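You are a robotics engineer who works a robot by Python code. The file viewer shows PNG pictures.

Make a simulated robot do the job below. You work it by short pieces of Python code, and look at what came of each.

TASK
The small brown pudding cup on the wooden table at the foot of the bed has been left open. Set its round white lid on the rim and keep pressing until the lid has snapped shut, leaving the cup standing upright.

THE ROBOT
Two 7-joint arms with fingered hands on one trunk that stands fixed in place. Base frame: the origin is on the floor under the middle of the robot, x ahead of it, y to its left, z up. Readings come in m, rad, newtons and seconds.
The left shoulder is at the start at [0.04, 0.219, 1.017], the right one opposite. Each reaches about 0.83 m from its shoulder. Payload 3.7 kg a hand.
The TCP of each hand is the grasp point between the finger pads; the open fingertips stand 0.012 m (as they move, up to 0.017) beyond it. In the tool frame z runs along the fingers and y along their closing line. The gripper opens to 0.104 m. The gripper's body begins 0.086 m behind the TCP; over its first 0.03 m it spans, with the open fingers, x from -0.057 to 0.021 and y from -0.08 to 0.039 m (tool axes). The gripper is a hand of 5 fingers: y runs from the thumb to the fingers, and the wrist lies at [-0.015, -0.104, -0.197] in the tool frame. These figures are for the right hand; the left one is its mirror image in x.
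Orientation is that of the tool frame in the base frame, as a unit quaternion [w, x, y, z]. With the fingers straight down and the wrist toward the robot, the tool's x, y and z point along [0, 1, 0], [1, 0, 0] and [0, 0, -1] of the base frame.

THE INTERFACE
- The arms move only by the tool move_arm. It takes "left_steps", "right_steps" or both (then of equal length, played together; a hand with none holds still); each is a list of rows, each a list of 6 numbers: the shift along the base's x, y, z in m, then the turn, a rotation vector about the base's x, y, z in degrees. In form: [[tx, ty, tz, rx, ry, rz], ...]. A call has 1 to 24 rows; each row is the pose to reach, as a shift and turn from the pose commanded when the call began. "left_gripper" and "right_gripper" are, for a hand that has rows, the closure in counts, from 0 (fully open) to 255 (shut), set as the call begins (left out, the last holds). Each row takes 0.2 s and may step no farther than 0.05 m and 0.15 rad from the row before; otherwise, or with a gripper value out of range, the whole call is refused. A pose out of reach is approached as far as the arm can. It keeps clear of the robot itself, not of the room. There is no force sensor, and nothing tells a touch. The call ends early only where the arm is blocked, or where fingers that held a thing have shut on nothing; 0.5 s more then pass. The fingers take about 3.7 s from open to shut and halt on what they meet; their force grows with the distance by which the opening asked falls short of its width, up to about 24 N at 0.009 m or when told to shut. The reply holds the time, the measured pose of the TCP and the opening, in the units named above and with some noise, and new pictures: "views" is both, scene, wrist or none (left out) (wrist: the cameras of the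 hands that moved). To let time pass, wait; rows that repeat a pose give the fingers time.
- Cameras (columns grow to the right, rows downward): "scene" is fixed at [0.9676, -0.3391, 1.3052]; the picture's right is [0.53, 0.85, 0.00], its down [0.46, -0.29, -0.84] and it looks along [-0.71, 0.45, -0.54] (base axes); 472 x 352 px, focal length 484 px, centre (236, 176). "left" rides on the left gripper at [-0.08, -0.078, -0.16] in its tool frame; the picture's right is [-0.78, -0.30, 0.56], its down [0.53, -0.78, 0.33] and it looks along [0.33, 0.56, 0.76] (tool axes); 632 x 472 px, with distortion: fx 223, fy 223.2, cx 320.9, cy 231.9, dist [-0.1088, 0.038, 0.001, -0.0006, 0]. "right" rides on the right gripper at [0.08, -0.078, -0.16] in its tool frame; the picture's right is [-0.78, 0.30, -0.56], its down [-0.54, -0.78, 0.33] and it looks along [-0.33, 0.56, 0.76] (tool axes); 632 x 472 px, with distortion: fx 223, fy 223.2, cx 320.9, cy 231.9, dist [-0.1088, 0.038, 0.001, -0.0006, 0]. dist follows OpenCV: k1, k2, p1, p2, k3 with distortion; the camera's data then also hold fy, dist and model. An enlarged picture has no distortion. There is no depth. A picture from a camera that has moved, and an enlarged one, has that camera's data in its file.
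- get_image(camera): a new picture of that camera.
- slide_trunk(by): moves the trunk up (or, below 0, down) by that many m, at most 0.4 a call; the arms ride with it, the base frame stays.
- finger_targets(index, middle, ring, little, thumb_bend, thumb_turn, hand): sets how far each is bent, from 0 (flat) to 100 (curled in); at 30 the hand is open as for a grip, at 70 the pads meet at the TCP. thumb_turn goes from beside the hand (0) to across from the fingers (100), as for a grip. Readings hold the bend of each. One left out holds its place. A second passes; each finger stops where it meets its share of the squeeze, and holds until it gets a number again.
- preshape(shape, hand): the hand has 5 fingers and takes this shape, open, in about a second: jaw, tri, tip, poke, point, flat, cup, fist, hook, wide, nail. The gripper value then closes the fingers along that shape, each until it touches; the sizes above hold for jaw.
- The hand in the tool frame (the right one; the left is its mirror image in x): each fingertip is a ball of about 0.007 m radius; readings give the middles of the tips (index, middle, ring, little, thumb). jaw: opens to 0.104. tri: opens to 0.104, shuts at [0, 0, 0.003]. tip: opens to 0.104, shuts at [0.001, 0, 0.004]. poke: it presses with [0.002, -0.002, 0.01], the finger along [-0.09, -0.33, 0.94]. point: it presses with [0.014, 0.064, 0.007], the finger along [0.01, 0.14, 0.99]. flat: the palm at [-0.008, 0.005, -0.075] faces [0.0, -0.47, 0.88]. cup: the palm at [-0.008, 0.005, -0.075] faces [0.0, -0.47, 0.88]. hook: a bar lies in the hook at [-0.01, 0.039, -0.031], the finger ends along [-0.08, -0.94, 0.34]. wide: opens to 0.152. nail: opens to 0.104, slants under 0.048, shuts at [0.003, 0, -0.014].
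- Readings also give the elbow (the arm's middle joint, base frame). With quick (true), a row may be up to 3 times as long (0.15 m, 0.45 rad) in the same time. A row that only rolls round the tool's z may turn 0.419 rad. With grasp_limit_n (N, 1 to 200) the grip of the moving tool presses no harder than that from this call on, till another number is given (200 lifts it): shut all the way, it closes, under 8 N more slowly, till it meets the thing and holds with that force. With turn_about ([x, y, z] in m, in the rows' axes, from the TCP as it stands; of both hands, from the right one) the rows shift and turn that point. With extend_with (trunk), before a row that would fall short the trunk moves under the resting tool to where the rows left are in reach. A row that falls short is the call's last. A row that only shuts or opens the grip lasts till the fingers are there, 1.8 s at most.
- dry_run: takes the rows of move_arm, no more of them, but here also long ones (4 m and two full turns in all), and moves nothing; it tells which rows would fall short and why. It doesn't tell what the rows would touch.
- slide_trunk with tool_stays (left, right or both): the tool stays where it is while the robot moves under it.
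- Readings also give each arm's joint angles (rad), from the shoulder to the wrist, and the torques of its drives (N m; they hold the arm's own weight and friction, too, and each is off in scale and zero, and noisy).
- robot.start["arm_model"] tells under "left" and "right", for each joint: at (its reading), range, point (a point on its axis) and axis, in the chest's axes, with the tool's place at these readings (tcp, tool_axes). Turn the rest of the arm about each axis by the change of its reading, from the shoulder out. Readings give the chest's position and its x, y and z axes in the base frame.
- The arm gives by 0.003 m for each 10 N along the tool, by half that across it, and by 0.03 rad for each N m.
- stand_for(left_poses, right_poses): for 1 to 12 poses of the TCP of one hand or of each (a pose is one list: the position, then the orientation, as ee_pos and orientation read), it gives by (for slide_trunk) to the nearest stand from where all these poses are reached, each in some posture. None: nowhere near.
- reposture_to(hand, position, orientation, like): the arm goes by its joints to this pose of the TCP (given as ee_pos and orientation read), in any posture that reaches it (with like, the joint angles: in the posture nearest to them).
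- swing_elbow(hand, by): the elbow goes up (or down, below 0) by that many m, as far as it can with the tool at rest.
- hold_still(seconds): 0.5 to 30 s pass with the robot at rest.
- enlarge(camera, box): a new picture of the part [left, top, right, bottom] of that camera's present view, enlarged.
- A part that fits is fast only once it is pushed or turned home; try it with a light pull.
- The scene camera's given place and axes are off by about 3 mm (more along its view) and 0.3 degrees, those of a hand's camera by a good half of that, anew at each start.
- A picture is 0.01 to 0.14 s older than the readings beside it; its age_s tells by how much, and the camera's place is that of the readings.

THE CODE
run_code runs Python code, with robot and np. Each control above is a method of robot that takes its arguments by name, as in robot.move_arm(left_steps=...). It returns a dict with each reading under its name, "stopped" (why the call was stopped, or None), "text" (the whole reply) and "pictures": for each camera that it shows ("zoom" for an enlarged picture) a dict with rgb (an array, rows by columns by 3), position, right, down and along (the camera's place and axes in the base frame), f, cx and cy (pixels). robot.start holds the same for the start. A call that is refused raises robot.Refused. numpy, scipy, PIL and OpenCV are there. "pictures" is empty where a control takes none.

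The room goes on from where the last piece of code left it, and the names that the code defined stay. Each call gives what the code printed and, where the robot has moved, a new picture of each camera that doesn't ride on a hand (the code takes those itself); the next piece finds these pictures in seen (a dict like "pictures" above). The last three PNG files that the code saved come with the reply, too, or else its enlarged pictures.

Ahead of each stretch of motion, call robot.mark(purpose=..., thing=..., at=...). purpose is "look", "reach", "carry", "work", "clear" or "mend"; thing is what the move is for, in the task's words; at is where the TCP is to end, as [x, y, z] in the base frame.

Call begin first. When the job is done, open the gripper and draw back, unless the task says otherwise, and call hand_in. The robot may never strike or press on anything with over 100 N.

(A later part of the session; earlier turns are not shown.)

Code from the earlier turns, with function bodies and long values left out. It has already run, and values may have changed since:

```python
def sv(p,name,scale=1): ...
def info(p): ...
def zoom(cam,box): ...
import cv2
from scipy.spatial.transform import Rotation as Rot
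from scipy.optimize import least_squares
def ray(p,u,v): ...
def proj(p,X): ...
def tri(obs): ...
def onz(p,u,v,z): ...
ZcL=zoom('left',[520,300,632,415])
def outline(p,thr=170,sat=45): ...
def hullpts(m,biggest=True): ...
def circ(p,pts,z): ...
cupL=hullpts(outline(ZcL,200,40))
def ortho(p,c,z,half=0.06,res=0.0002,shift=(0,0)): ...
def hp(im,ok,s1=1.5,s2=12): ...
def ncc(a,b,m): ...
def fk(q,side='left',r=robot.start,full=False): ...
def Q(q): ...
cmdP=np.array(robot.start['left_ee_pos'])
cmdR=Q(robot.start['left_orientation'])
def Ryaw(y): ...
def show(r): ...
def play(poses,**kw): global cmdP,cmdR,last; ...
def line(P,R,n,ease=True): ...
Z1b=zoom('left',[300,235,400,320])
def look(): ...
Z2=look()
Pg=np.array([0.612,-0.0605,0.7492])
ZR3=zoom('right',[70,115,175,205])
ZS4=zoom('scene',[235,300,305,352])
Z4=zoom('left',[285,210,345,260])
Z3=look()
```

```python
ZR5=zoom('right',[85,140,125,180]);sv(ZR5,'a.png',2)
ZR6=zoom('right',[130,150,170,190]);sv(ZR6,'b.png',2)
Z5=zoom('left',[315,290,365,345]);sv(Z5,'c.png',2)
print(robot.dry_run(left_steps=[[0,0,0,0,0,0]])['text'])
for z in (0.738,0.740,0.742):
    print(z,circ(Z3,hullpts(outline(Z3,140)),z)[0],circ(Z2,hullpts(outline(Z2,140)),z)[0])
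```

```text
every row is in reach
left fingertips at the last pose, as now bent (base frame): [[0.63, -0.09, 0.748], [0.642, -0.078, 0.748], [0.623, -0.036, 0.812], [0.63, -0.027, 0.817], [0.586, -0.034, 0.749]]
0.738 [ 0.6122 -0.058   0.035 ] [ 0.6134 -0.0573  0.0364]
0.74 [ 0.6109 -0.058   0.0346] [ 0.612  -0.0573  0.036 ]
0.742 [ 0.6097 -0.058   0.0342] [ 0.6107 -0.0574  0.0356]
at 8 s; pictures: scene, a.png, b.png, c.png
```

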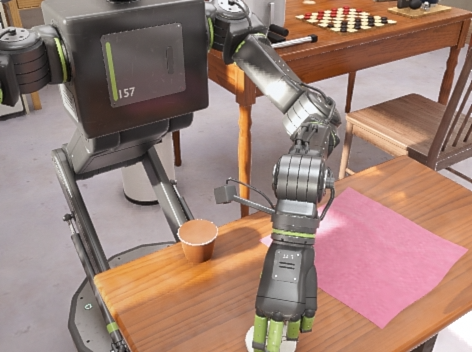

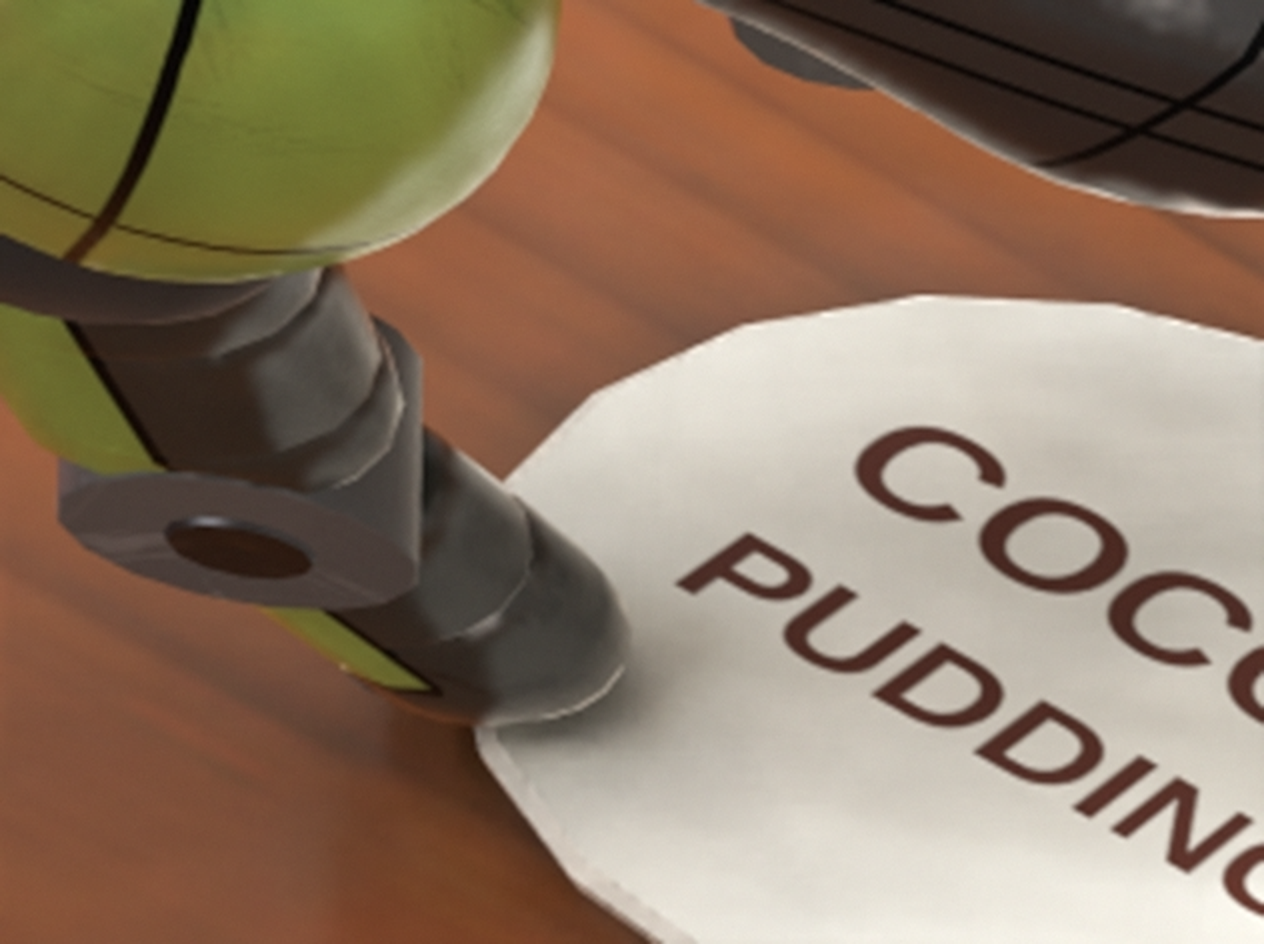

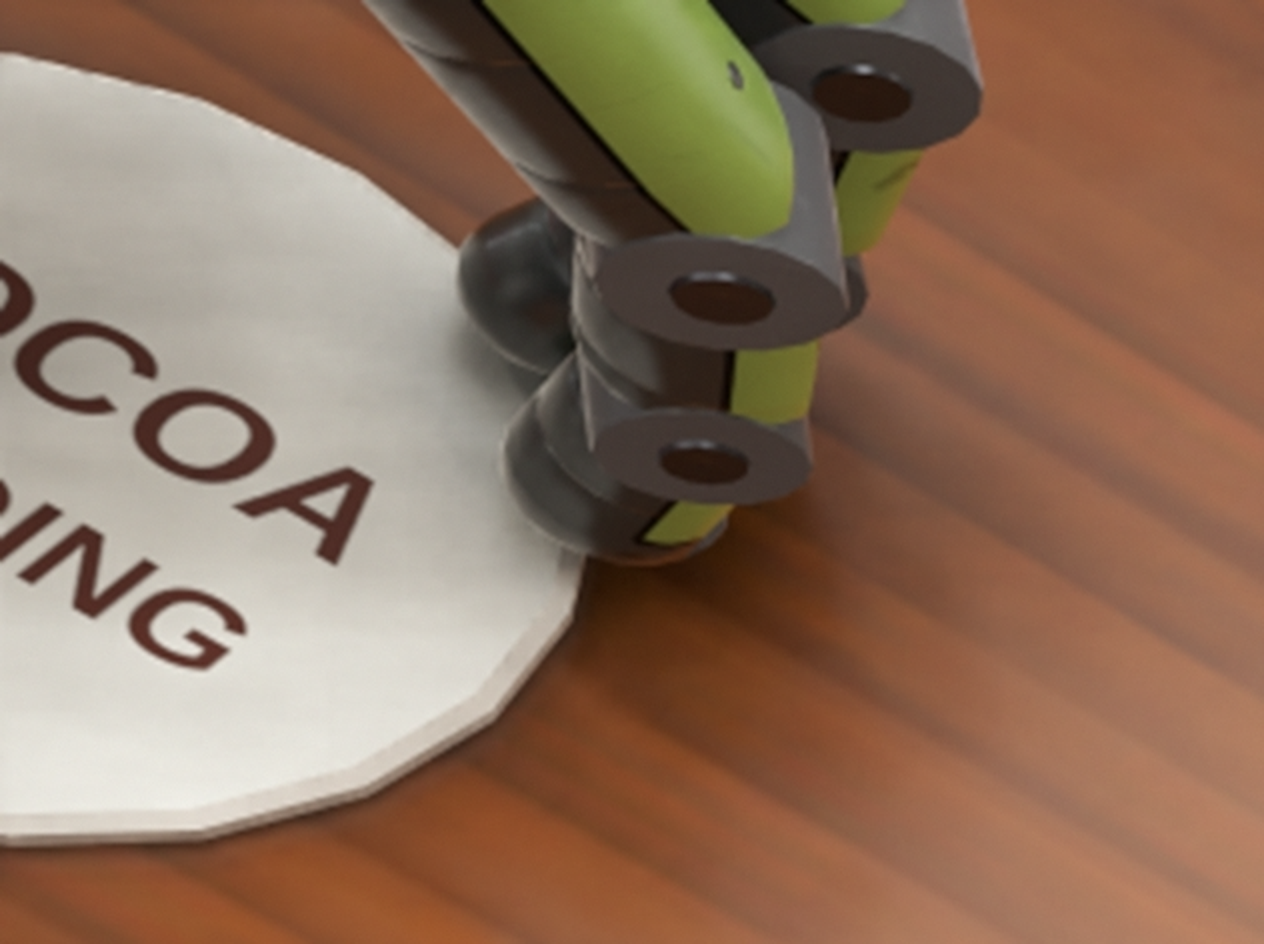

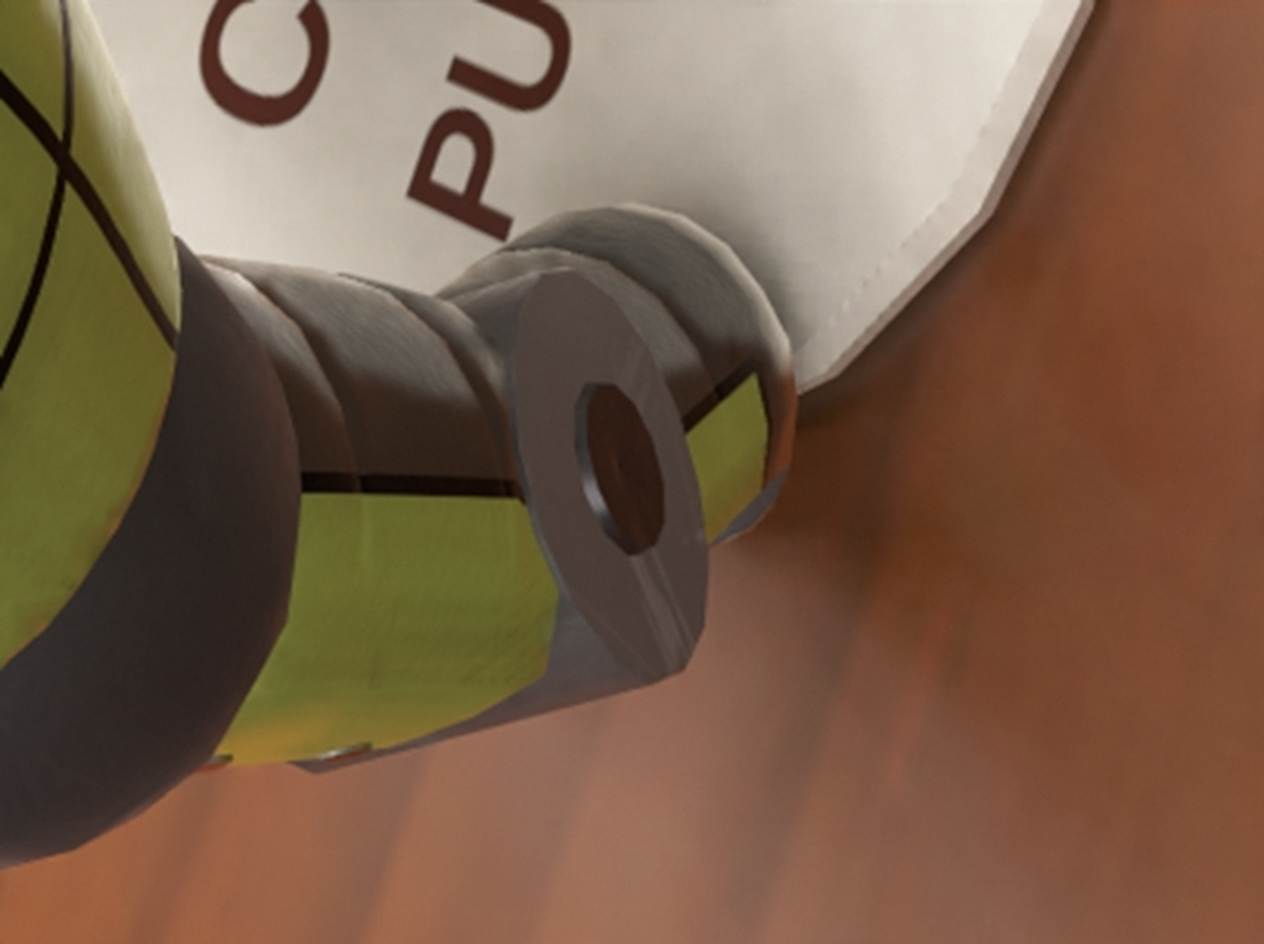

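```python
P1=cmdP.copy()
r=play([(P1+[0,0,d],Ryaw(-45)) for d in (0.002,0.006,0.012)])
Z6=look()
ZR7=zoom('right',[70,115,175,205]);sv(ZR7,'b.png',2)
```

```text
t 9.0 stopped None P [ 0.6105 -0.0588  0.7629] err [-0.0015  0.0017 -0.0005] rot err deg [0.0182 0.2556 0.2838] w 0.0527 bend [50.0, 48.0, 100.0, 100.0, 51.0, 100.0]
[[-0.0091  0.0328  0.005   0.6274 -0.0883  0.7578]
 [ 0.0079  0.0357  0.0041  0.6414 -0.0783  0.7587]
 [ 0.0251 -0.0055 -0.0651  0.6245 -0.0371  0.8279]
 [ 0.0372 -0.006  -0.0704  0.6327 -0.0282  0.8332]
 [-0.0001 -0.0334  0.0029  0.5867 -0.0354  0.7601]]
q [1.182, 0.077, -1.014, 1.084, 0.944, -1.159, 0.044] tau [20.41, -1.15, 4.13, 2.92, -0.08, 0.46, 0.01] chest [0.0019, -0.0019, 1.0152]
at 9 s; pictures: scene, a.png, b.png
```

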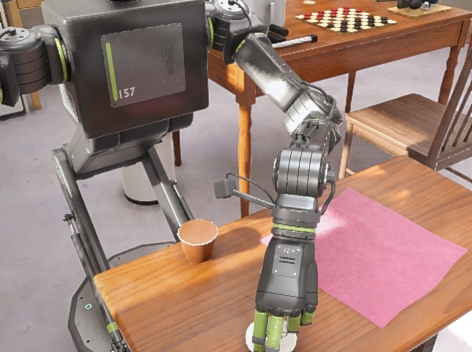

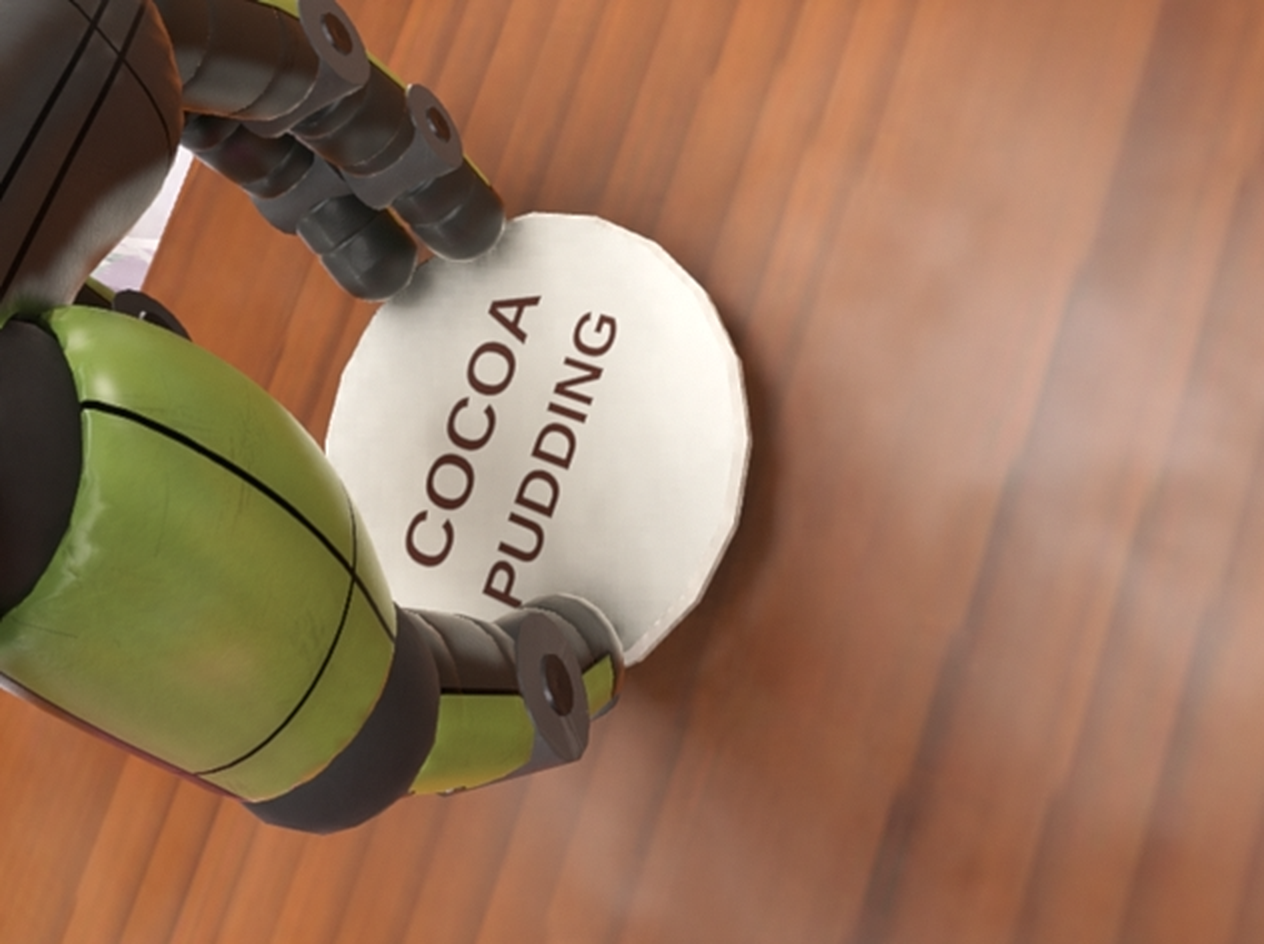

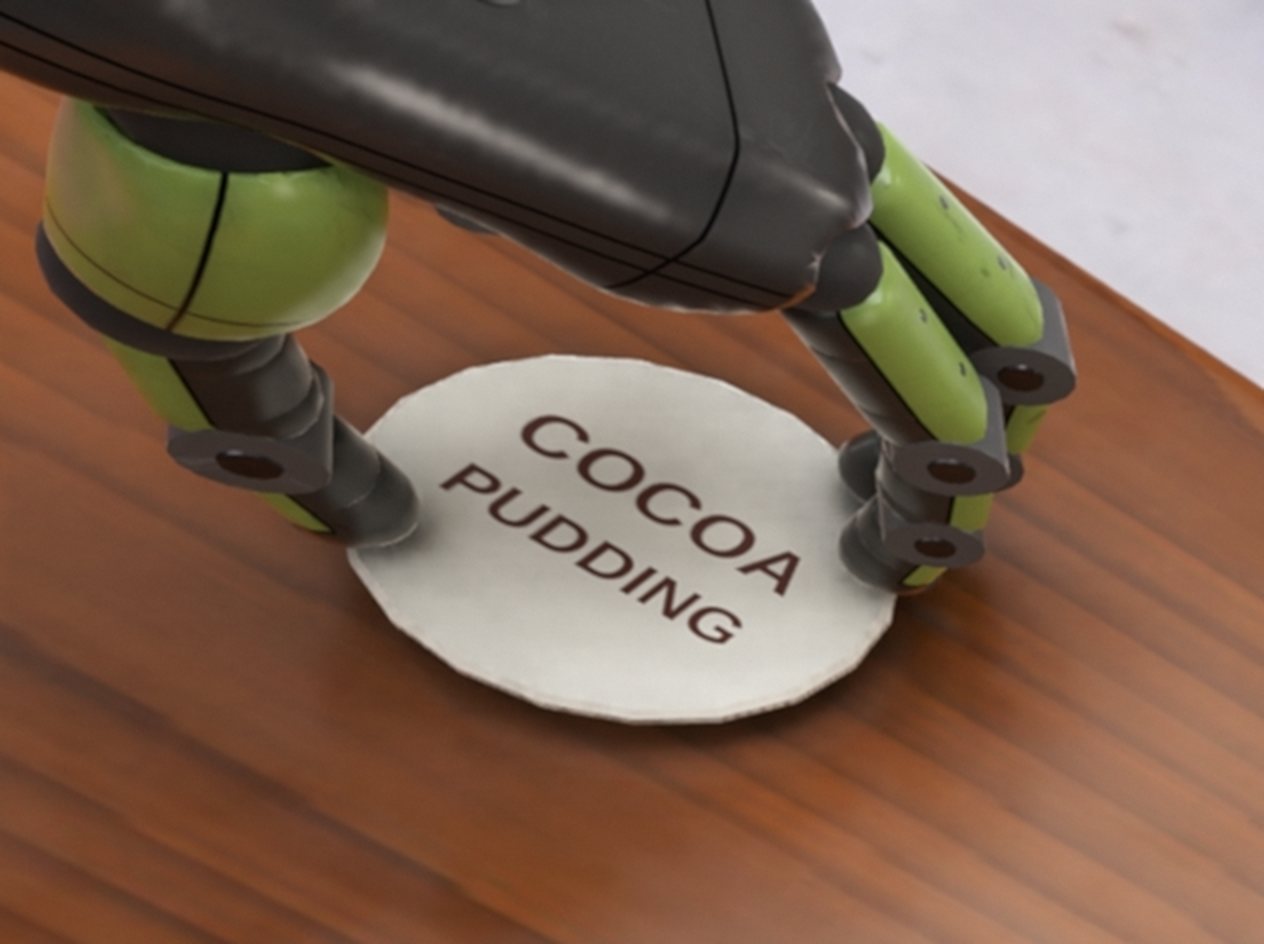

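```python
def bez(ctrl,R,n):
    ctrl=[cmdP.copy()]+[np.array(c,float) for c in ctrl];dv=(R*cmdR.inv()).as_rotvec();out=[]
    for i in range(1,n+1):
        s=i/n;s=s*s*(3-2*s);c=ctrl
        while len(c)>1:c=[a+(b-a)*s for a,b in zip(c,c[1:])]
        out.append((c[0],Rot.from_rotvec(s*dv)*cmdR))
    return out
r=play(bez([[0.60,-0.060,0.835],[0.47,-0.056,0.84],[0.3925,-0.0548,0.829]],Ryaw(-45),15))
Z7=look()
ZS7=zoom('scene',[155,185,245,270]);sv(ZS7,'b.png',2)
ZR8=zoom('right',[0,230,80,310]);sv(ZR8,'c.png',1)
```

```text
t 12.4 stopped None P [ 0.3913 -0.0529  0.8296] err [-0.0012  0.0019  0.0006] rot err deg [-0.0877  0.2117  0.0282] w 0.0523 bend [50.0, 48.0, 100.0, 100.0, 51.0, 100.0]
[[-0.0091  0.0328  0.005   0.4081 -0.0825  0.8246]
 [ 0.0079  0.0357  0.0041  0.4221 -0.0725  0.8254]
 [ 0.0248 -0.0053 -0.0655  0.4053 -0.0315  0.895 ]
 [ 0.0369 -0.0046 -0.0702  0.4144 -0.0234  0.8997]
 [-0.0001 -0.0334  0.0029  0.3676 -0.0294  0.8268]]
q [1.107, 0.284, -1.063, 2.091, 0.86, -1.613, 0.703] tau [15.19, -0.1, 4.87, 1.34, -0.38, 0.46, -0.01] chest [0.0015, -0.0019, 1.0165]
at 12 s; pictures: scene, a.png, b.png, c.png
```

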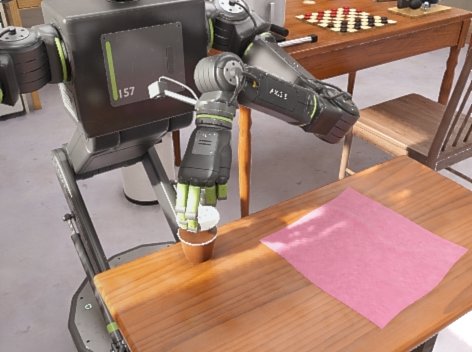

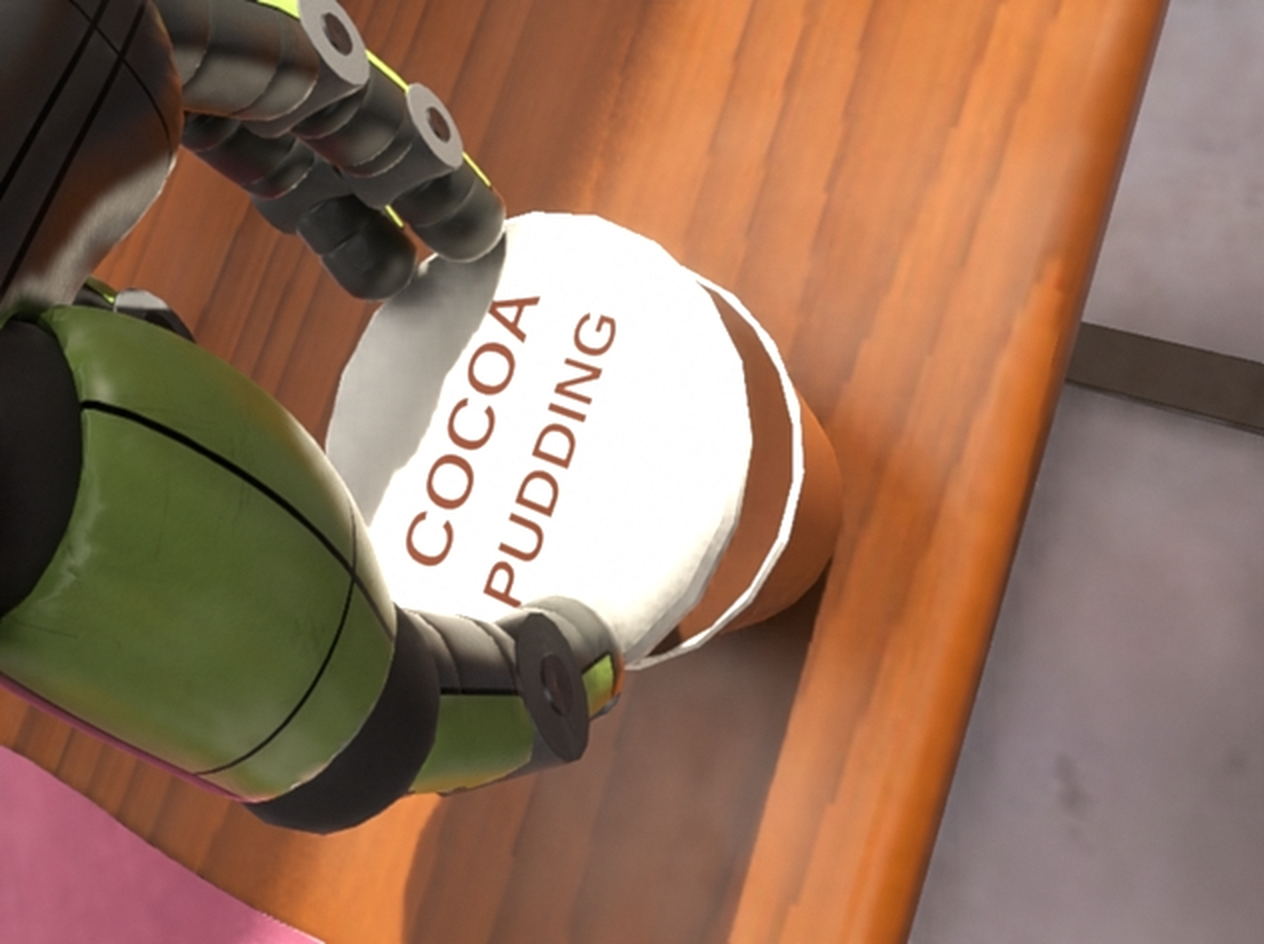

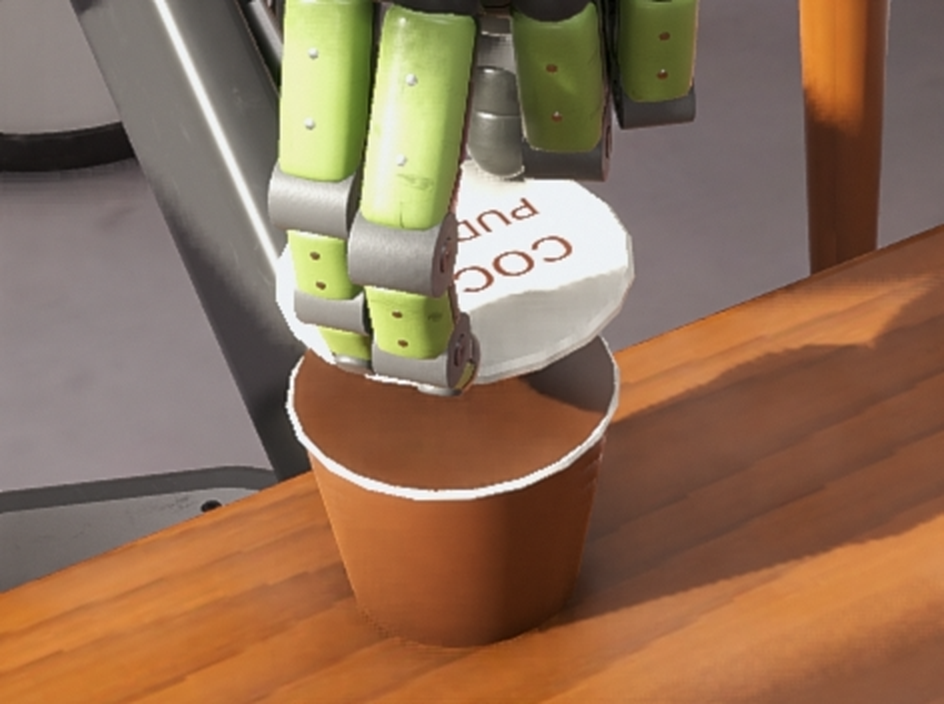

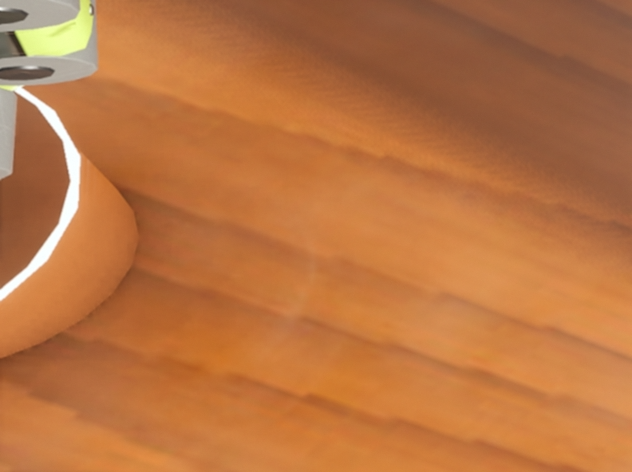

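```python
Z8=zoom('left',[320,225,385,318]);sv(Z8,'a.png',2)
ZS8=zoom('scene',[166,198,232,250]);sv(ZS8,'b.png',3)
# lid pose by lettering: PnP against the lid as it lay on the table
def lidpose(Z,P0,ref=Z1b,zref=0.7437):
    c=(0.6098,-0.0579)
    a,oa,X,Y=ortho(ref,c,zref,half=0.04,res=0.0002)
    dark=lambda im:(im[...,0].astype(float)-im[...,2])/(im.astype(float).mean(2)+1)
    ta=cv2.GaussianBlur(dark(a),(0,0),1.5)
    m=(abs(X-c[0])<.0145)&(abs(Y-c[1])<.0225)&(np.hypot(X-c[0],Y-c[1])<.024)
    L=np.c_[X[m]-c[0],Y[m]-c[1],0*X[m]];t=ta[m];t=(t-t.mean())/t.std()
    q=np.r_[np.array(P0)*1000,0,0,0]
    for s in (8,4,2,1):
        tb=cv2.GaussianBlur(dark(Z['rgb']),(0,0),s)
        t=cv2.GaussianBlur(dark(a),(0,0),s*1.5)[m];t=(t-t.mean())/t.std()
        from scipy.ndimage import map_coordinates
        def res(q):
            uv=proj(Z,q[:3]/1000+Rot.from_rotvec(q[3:],degrees=True).apply(L))-.5
            v=map_coordinates(tb,[uv[:,1],uv[:,0]],order=1,mode='nearest');return (v-v.mean())/v.std()-t
        if s>=4:
            o=least_squares(lambda x:res(np.r_[x,q[2:]]),q[:2],diff_step=1e-4);q[:2]=o.x
        else:
            q0=q.copy();o=least_squares(lambda x:res(q0+x-10),np.full(6,10.),diff_step=1e-3);q=q0+o.x-10
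    return q,np.std(o.fun)
print(lidpose(Z2,[.610,-.0574,.7437]))
print(lidpose(Z6,[.610,-.0574,.753]))
print(lidpose(Z7,[.391,-.051,.820]))
```

```text
(array([610.9789, -56.9578, 742.6985,  -0.0362,  -0.0746,  -0.0666]), np.float64(0.15856101169179593))
(array([610.1431, -57.7394, 752.8939,   0.8234,  -0.7222,   0.1559]), np.float64(0.1438630088564185))
(array([389.1981, -49.6053, 817.7602,   0.7611,  -0.8981,  -0.3654]), np.float64(0.1699958401874538))
at 12 s; pictures: a.png, b.png
```

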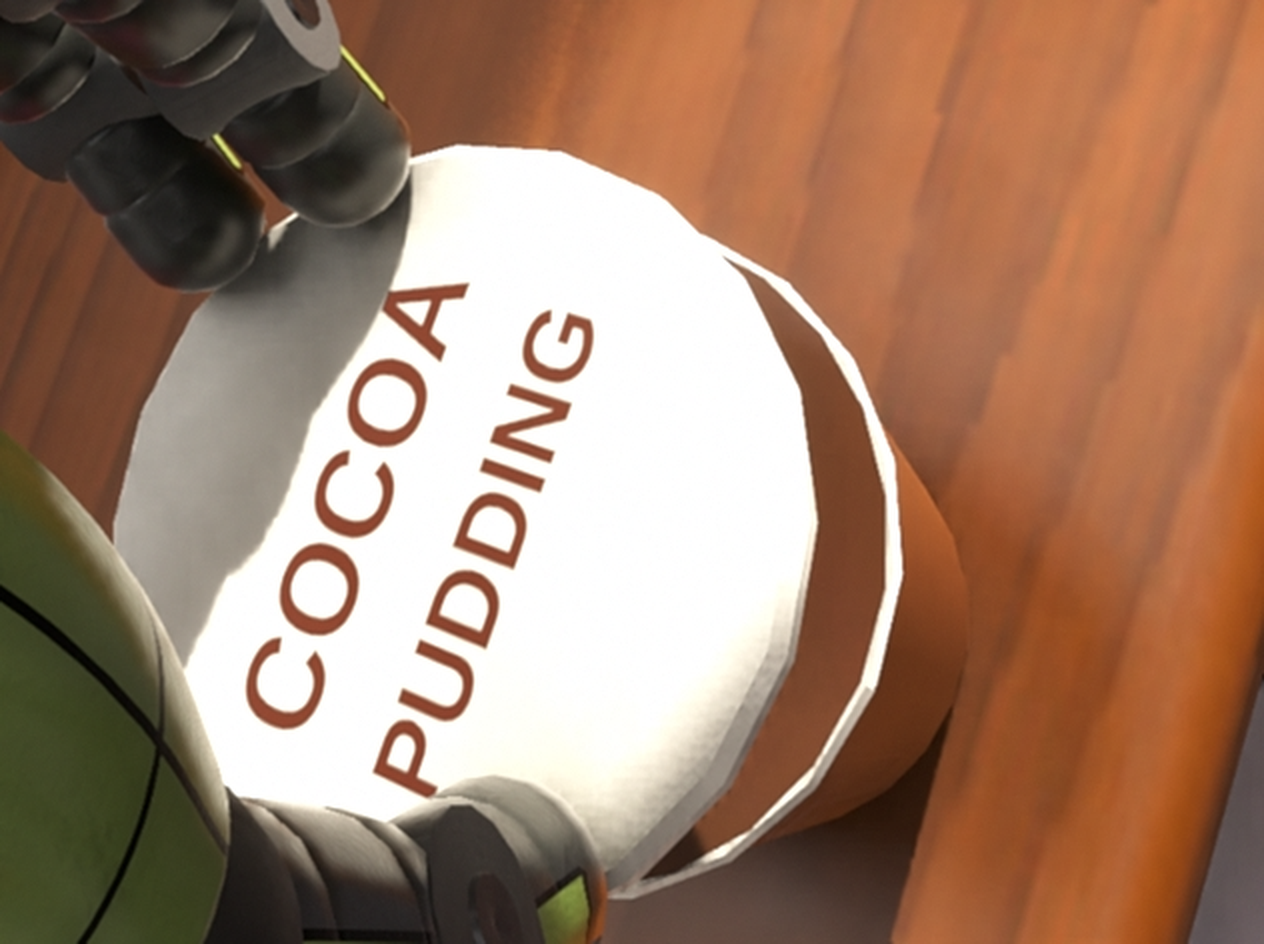

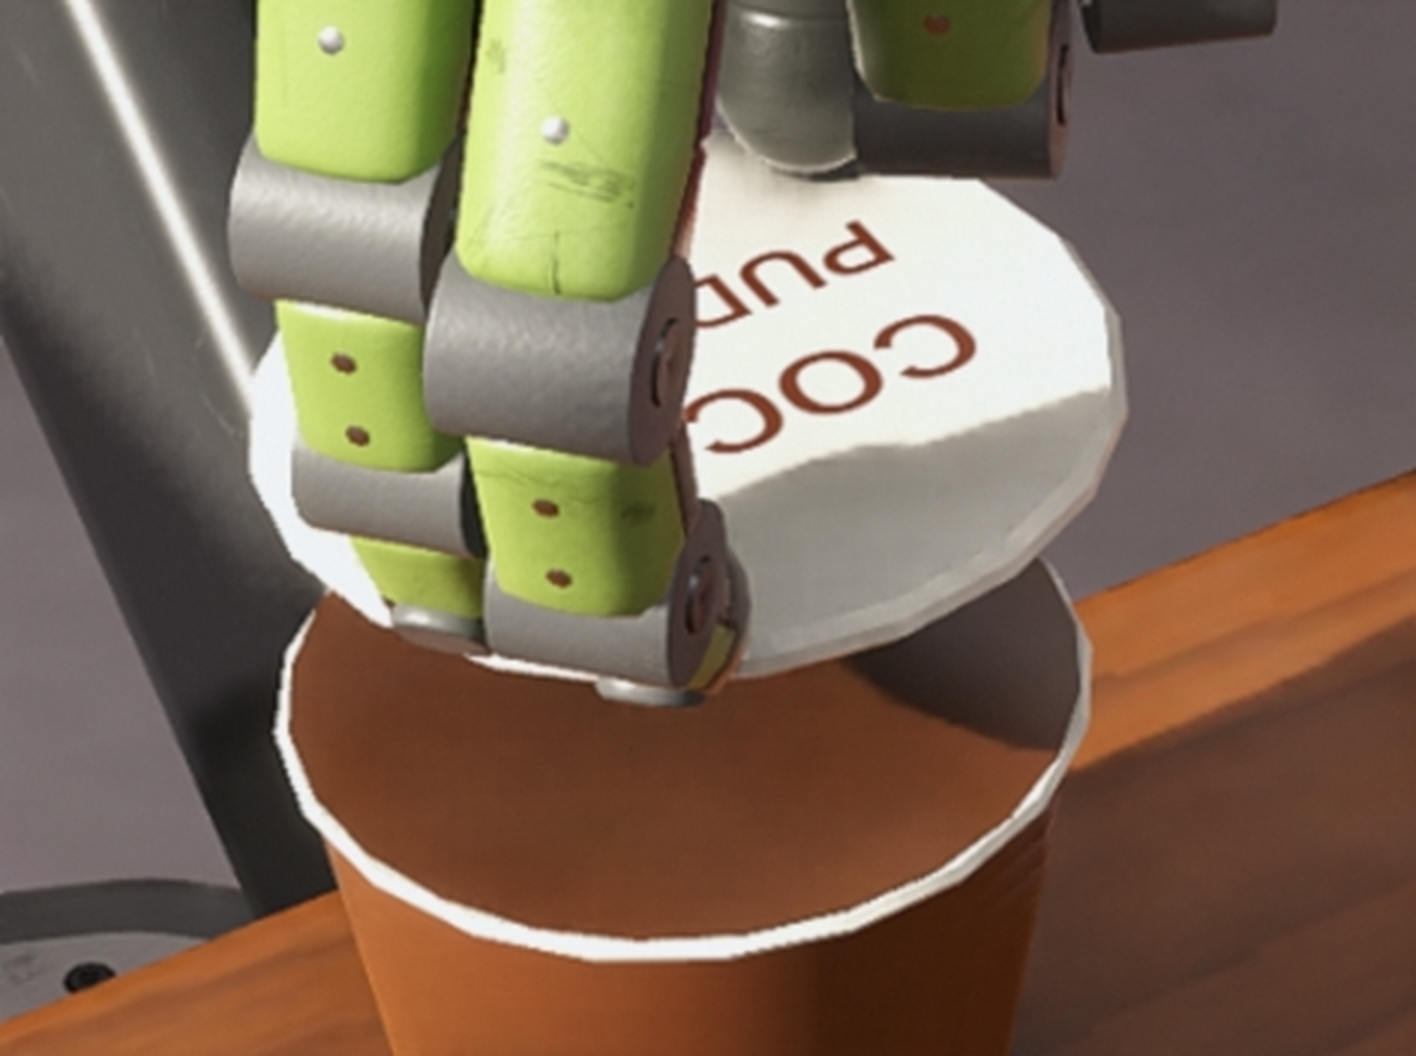

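```python
rimH=np.array([(786,282),(851,355),(893,458),(902,574),(875,690),(815,790),(731,861),(634,897)])/2
lidH=np.array([(458,145),(560,152),(660,194),(745,277),(800,391),(818,523),(794,660),(730,787),(141,411),(191,320),(113,527)])/2
rimS=np.array([(273,728),(283,657),(298,803),(365,875),(465,929),(588,960),(720,962),(850,935),(966,882),(1046,812),(1088,738),(1092,660),(1060,585)])/3
lidS=np.array([(1058,235),(1120,318),(1128,412),(1098,495),(1020,580),(905,642),(770,678),(248,470),(252,375),(288,552)])/3
def cres(p,pts,C,R,h=0):
    out=[]
    for u,v in pts:
        out.append(min(np.linalg.norm(onz(p,u,v,C[2]+s)[:2]-C[:2]) for s in (-h,h))-R)
    return np.array(out)*1000
def res(q):
    C,L,o,Rr,Rl=q[:3],q[3:6],np.r_[q[6:8],0],q[8],q[9]
    return np.r_[cres(Z8,rimH,C,Rr,.0004),cres(Z8,lidH,L,Rl,.0006),cres(ZS8,rimS,C+o,Rr*q[10],.0004),cres(ZS8,lidS,L+o,Rl*q[10],.0006),(Rl-.0358)*5000,(q[10]-1)*20]
o=least_squares(res,[.392,-.052,.79,.391,-.051,.817,.009,-.008,.0335,.0358,1],x_scale=.001);print(o.x,o.fun.round(2));print('lid-rim',o.x[3:6]-o.x[:3])
print(Z8['position'],Z7['position'],Z6['position'])
for z in (.786,.788,.79,.792): print(z,circ(Z8,np.repeat(rimH,3,0),z),circ(ZcL,cupL,z)[0])
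```

```text
[ 0.389  -0.0522  0.7913  0.3874 -0.0495  0.8194  0.0135 -0.0091  0.0335
  0.0358  0.9971] [ 0.07  0.14  0.07  0.08  0.08  0.04 -0.09 -0.25 -0.28 -0.31 -0.    0.05
  0.11  0.16 -0.01 -0.2   0.27 -0.17  0.2   0.19  0.1  -0.09 -0.35 -0.35
 -0.06  0.09  0.07  0.17  0.16  0.25  0.03 -0.34  0.15  0.12 -0.27 -0.31
 -0.04  0.04  0.13  0.11 -0.17  0.32 -0.02 -0.06]
lid-rim [-0.0016  0.0026  0.0281]
[ 0.2782 -0.0518  0.9893] [ 0.2782 -0.0518  0.9893] [ 0.4996 -0.0609  0.9248]
0.786 (array([ 0.3914, -0.0523,  0.0341]), np.float64(3.745352186296734e-05)) [ 0.3916 -0.053   0.0339]
0.788 (array([ 0.3903, -0.0523,  0.0338]), np.float64(3.708506518015696e-05)) [ 0.392  -0.0526  0.0337]
0.79 (array([ 0.3892, -0.0523,  0.0334]), np.float64(3.671660882889773e-05)) [ 0.3923 -0.0522  0.0334]
0.792 (array([ 0.3881, -0.0523,  0.0331]), np.float64(3.634815245946558e-05)) [ 0.3926 -0.0518  0.0332]
at 12 s; pictures: none, as the robot has not moved
```

```python
Rlev=Rot.from_rotvec([-0.7,0.7,0],degrees=True)*Ryaw(-45)
r=play(line(cmdP+[0.0017,-0.0026,-0.0195],Rlev,5))
Z9=zoom('left',[320,225,385,318]);sv(Z9,'a.png',2)
ZS9=zoom('scene',[166,204,232,256]);sv(ZS9,'b.png',3)
```

```text
t 13.7 stopped None P [ 0.3926 -0.0554  0.809 ] err [-0.0016  0.002  -0.0005] rot err deg [-0.0749 -0.0288 -0.077 ] w 0.0523 bend [50.0, 48.0, 100.0, 100.0, 51.0, 100.0]
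[[-0.0091  0.0328  0.005   0.4093 -0.0851  0.8042]
 [ 0.0079  0.0357  0.0041  0.4234 -0.0752  0.8048]
 [ 0.0248 -0.0053 -0.0655  0.4072 -0.0333  0.874 ]
 [ 0.0369 -0.0046 -0.0702  0.4163 -0.0251  0.8785]
 [-0.0001 -0.0334  0.0029  0.3689 -0.0319  0.8061]]
q [1.063, 0.297, -1.086, 2.077, 0.826, -1.562, 0.689] tau [14.1, -0.77, 4.49, 1.81, -0.45, 0.46, 0.0] chest [0.0014, -0.0019, 1.0165]
at 14 s; pictures: scene, a.png, b.png
```

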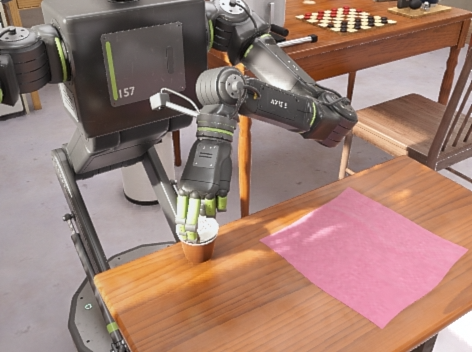

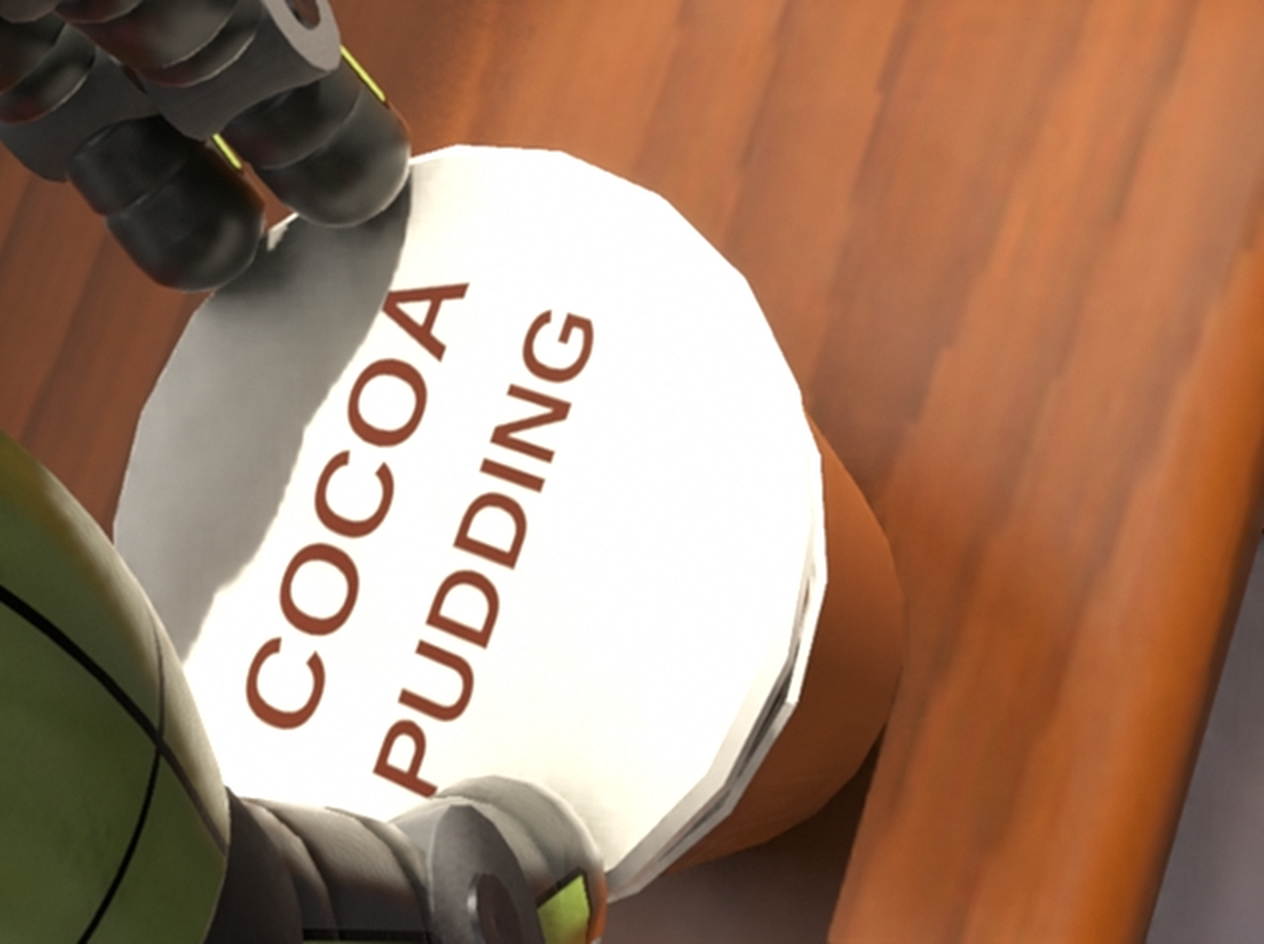

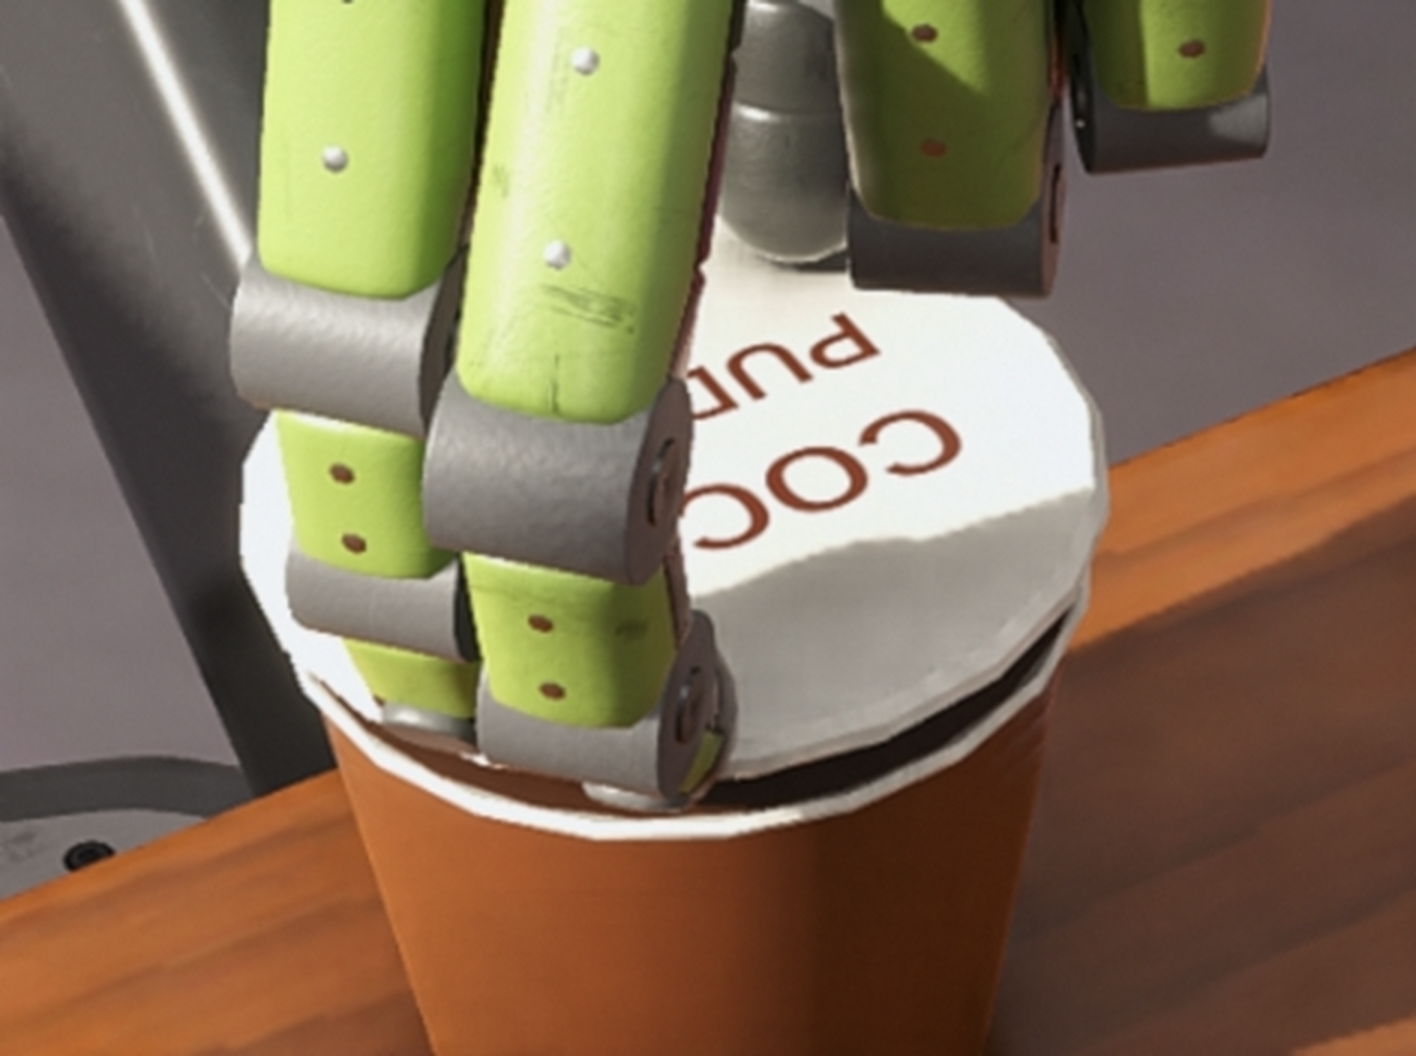

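```python
q8=o.x.copy()
rimH9=np.array([(821,456),(828,580),(797,705),(731,811),(637,892)])/2
lidS9=np.array([(1040,330),(1101,414),(1108,510),(1078,590),(1000,678),(886,741),(752,778),(241,555),(244,465)])/3
def res9(q):
    C,L,o=q[:3],q[3:6],np.r_[q[6:8],0];Rr,Rl,s=q8[8:]
    return np.r_[cres(Z9,rimH9,C,Rr,.0004),cres(Z9,lidH,L,Rl,.0006),cres(ZS8,rimS,C+o,Rr*s,.0004),cres(ZS9,lidS9,L+o,Rl*s,.0006)]
o9=least_squares(res9,[.39,-.052,.79,.39,-.052,.799,.012,-.008],x_scale=.001);print(o9.x,o9.fun.round(2));print('lid-rim',o9.x[3:6]-o9.x[:3])
print(lidpose(Z9,o9.x[3:6]+[0,0,.002]))
```

```text
[ 0.3905 -0.0539  0.7904  0.3908 -0.0546  0.7991  0.0112 -0.0069] [ 0.17  0.11  0.05 -0.14 -0.11 -0.07 -0.17  0.04  0.01  0.02  0.09  0.02
 -0.01  0.23 -0.14  0.14  0.28  0.21 -0.02 -0.3  -0.32 -0.05  0.09  0.06
  0.16  0.16  0.26  0.05 -0.3  -0.1   0.04 -0.29 -0.4  -0.07  0.04  0.2
 -0.25 -0.2 ]
lid-rim [ 0.0003 -0.0007  0.0087]
(array([391.8443, -54.4826, 798.7079,   0.0224,  -0.189 ,  -0.2565]), np.float64(0.12837075408756862))
at 14 s; pictures: none, as the robot has not moved
```

```python
free=last
def force(r):
    q=np.array(r['left_joint angles']);P,O,pts,axs=fk(q,r=r,full=True)
    J=np.array([np.cross(a,P-p) for a,p in zip(axs,pts)])
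    d=np.array(r['left_joint torques'])-np.array(free['left_joint torques'])
    w=np.array([1,1,2,2,6,6,6.])
    return -np.linalg.lstsq(J*w[:,None],d*w,rcond=None)[0]
def two():
    Z=zoom('left',[320,225,385,318]);sv(Z,'a.png',2)
    S=zoom('scene',[160,208,240,268]);sv(S,'b.png',3);return Z,S
r=play(line(cmdP+[-0.0001,0.0005,-0.0062],Rlev,4));print(force(r))
Z10,ZS10=two()
```

```text
t 14.7 stopped None P [ 0.3937 -0.0537  0.8055] err [-0.0004  0.0032  0.0022] rot err deg [-0.1192  0.0757 -0.227 ] w 0.0526 bend [50.0, 48.0, 100.0, 100.0, 51.0, 100.0]
[[-0.0091  0.0328  0.005   0.4103 -0.0835  0.8007]
 [ 0.0079  0.0357  0.0041  0.4244 -0.0735  0.8013]
 [ 0.0248 -0.0053 -0.0655  0.4085 -0.0315  0.8705]
 [ 0.0369 -0.0046 -0.0702  0.4176 -0.0235  0.875 ]
 [-0.0001 -0.0334  0.0029  0.3701 -0.0301  0.8026]]
q [1.054, 0.302, -1.091, 2.075, 0.817, -1.552, 0.686] tau [12.32, 0.21, 3.55, 1.5, -0.37, 0.36, -0.03] chest [0.0011, -0.0017, 1.0165]
[-0.4677  0.8017  3.2843]
at 15 s; pictures: scene, a.png, b.png
```

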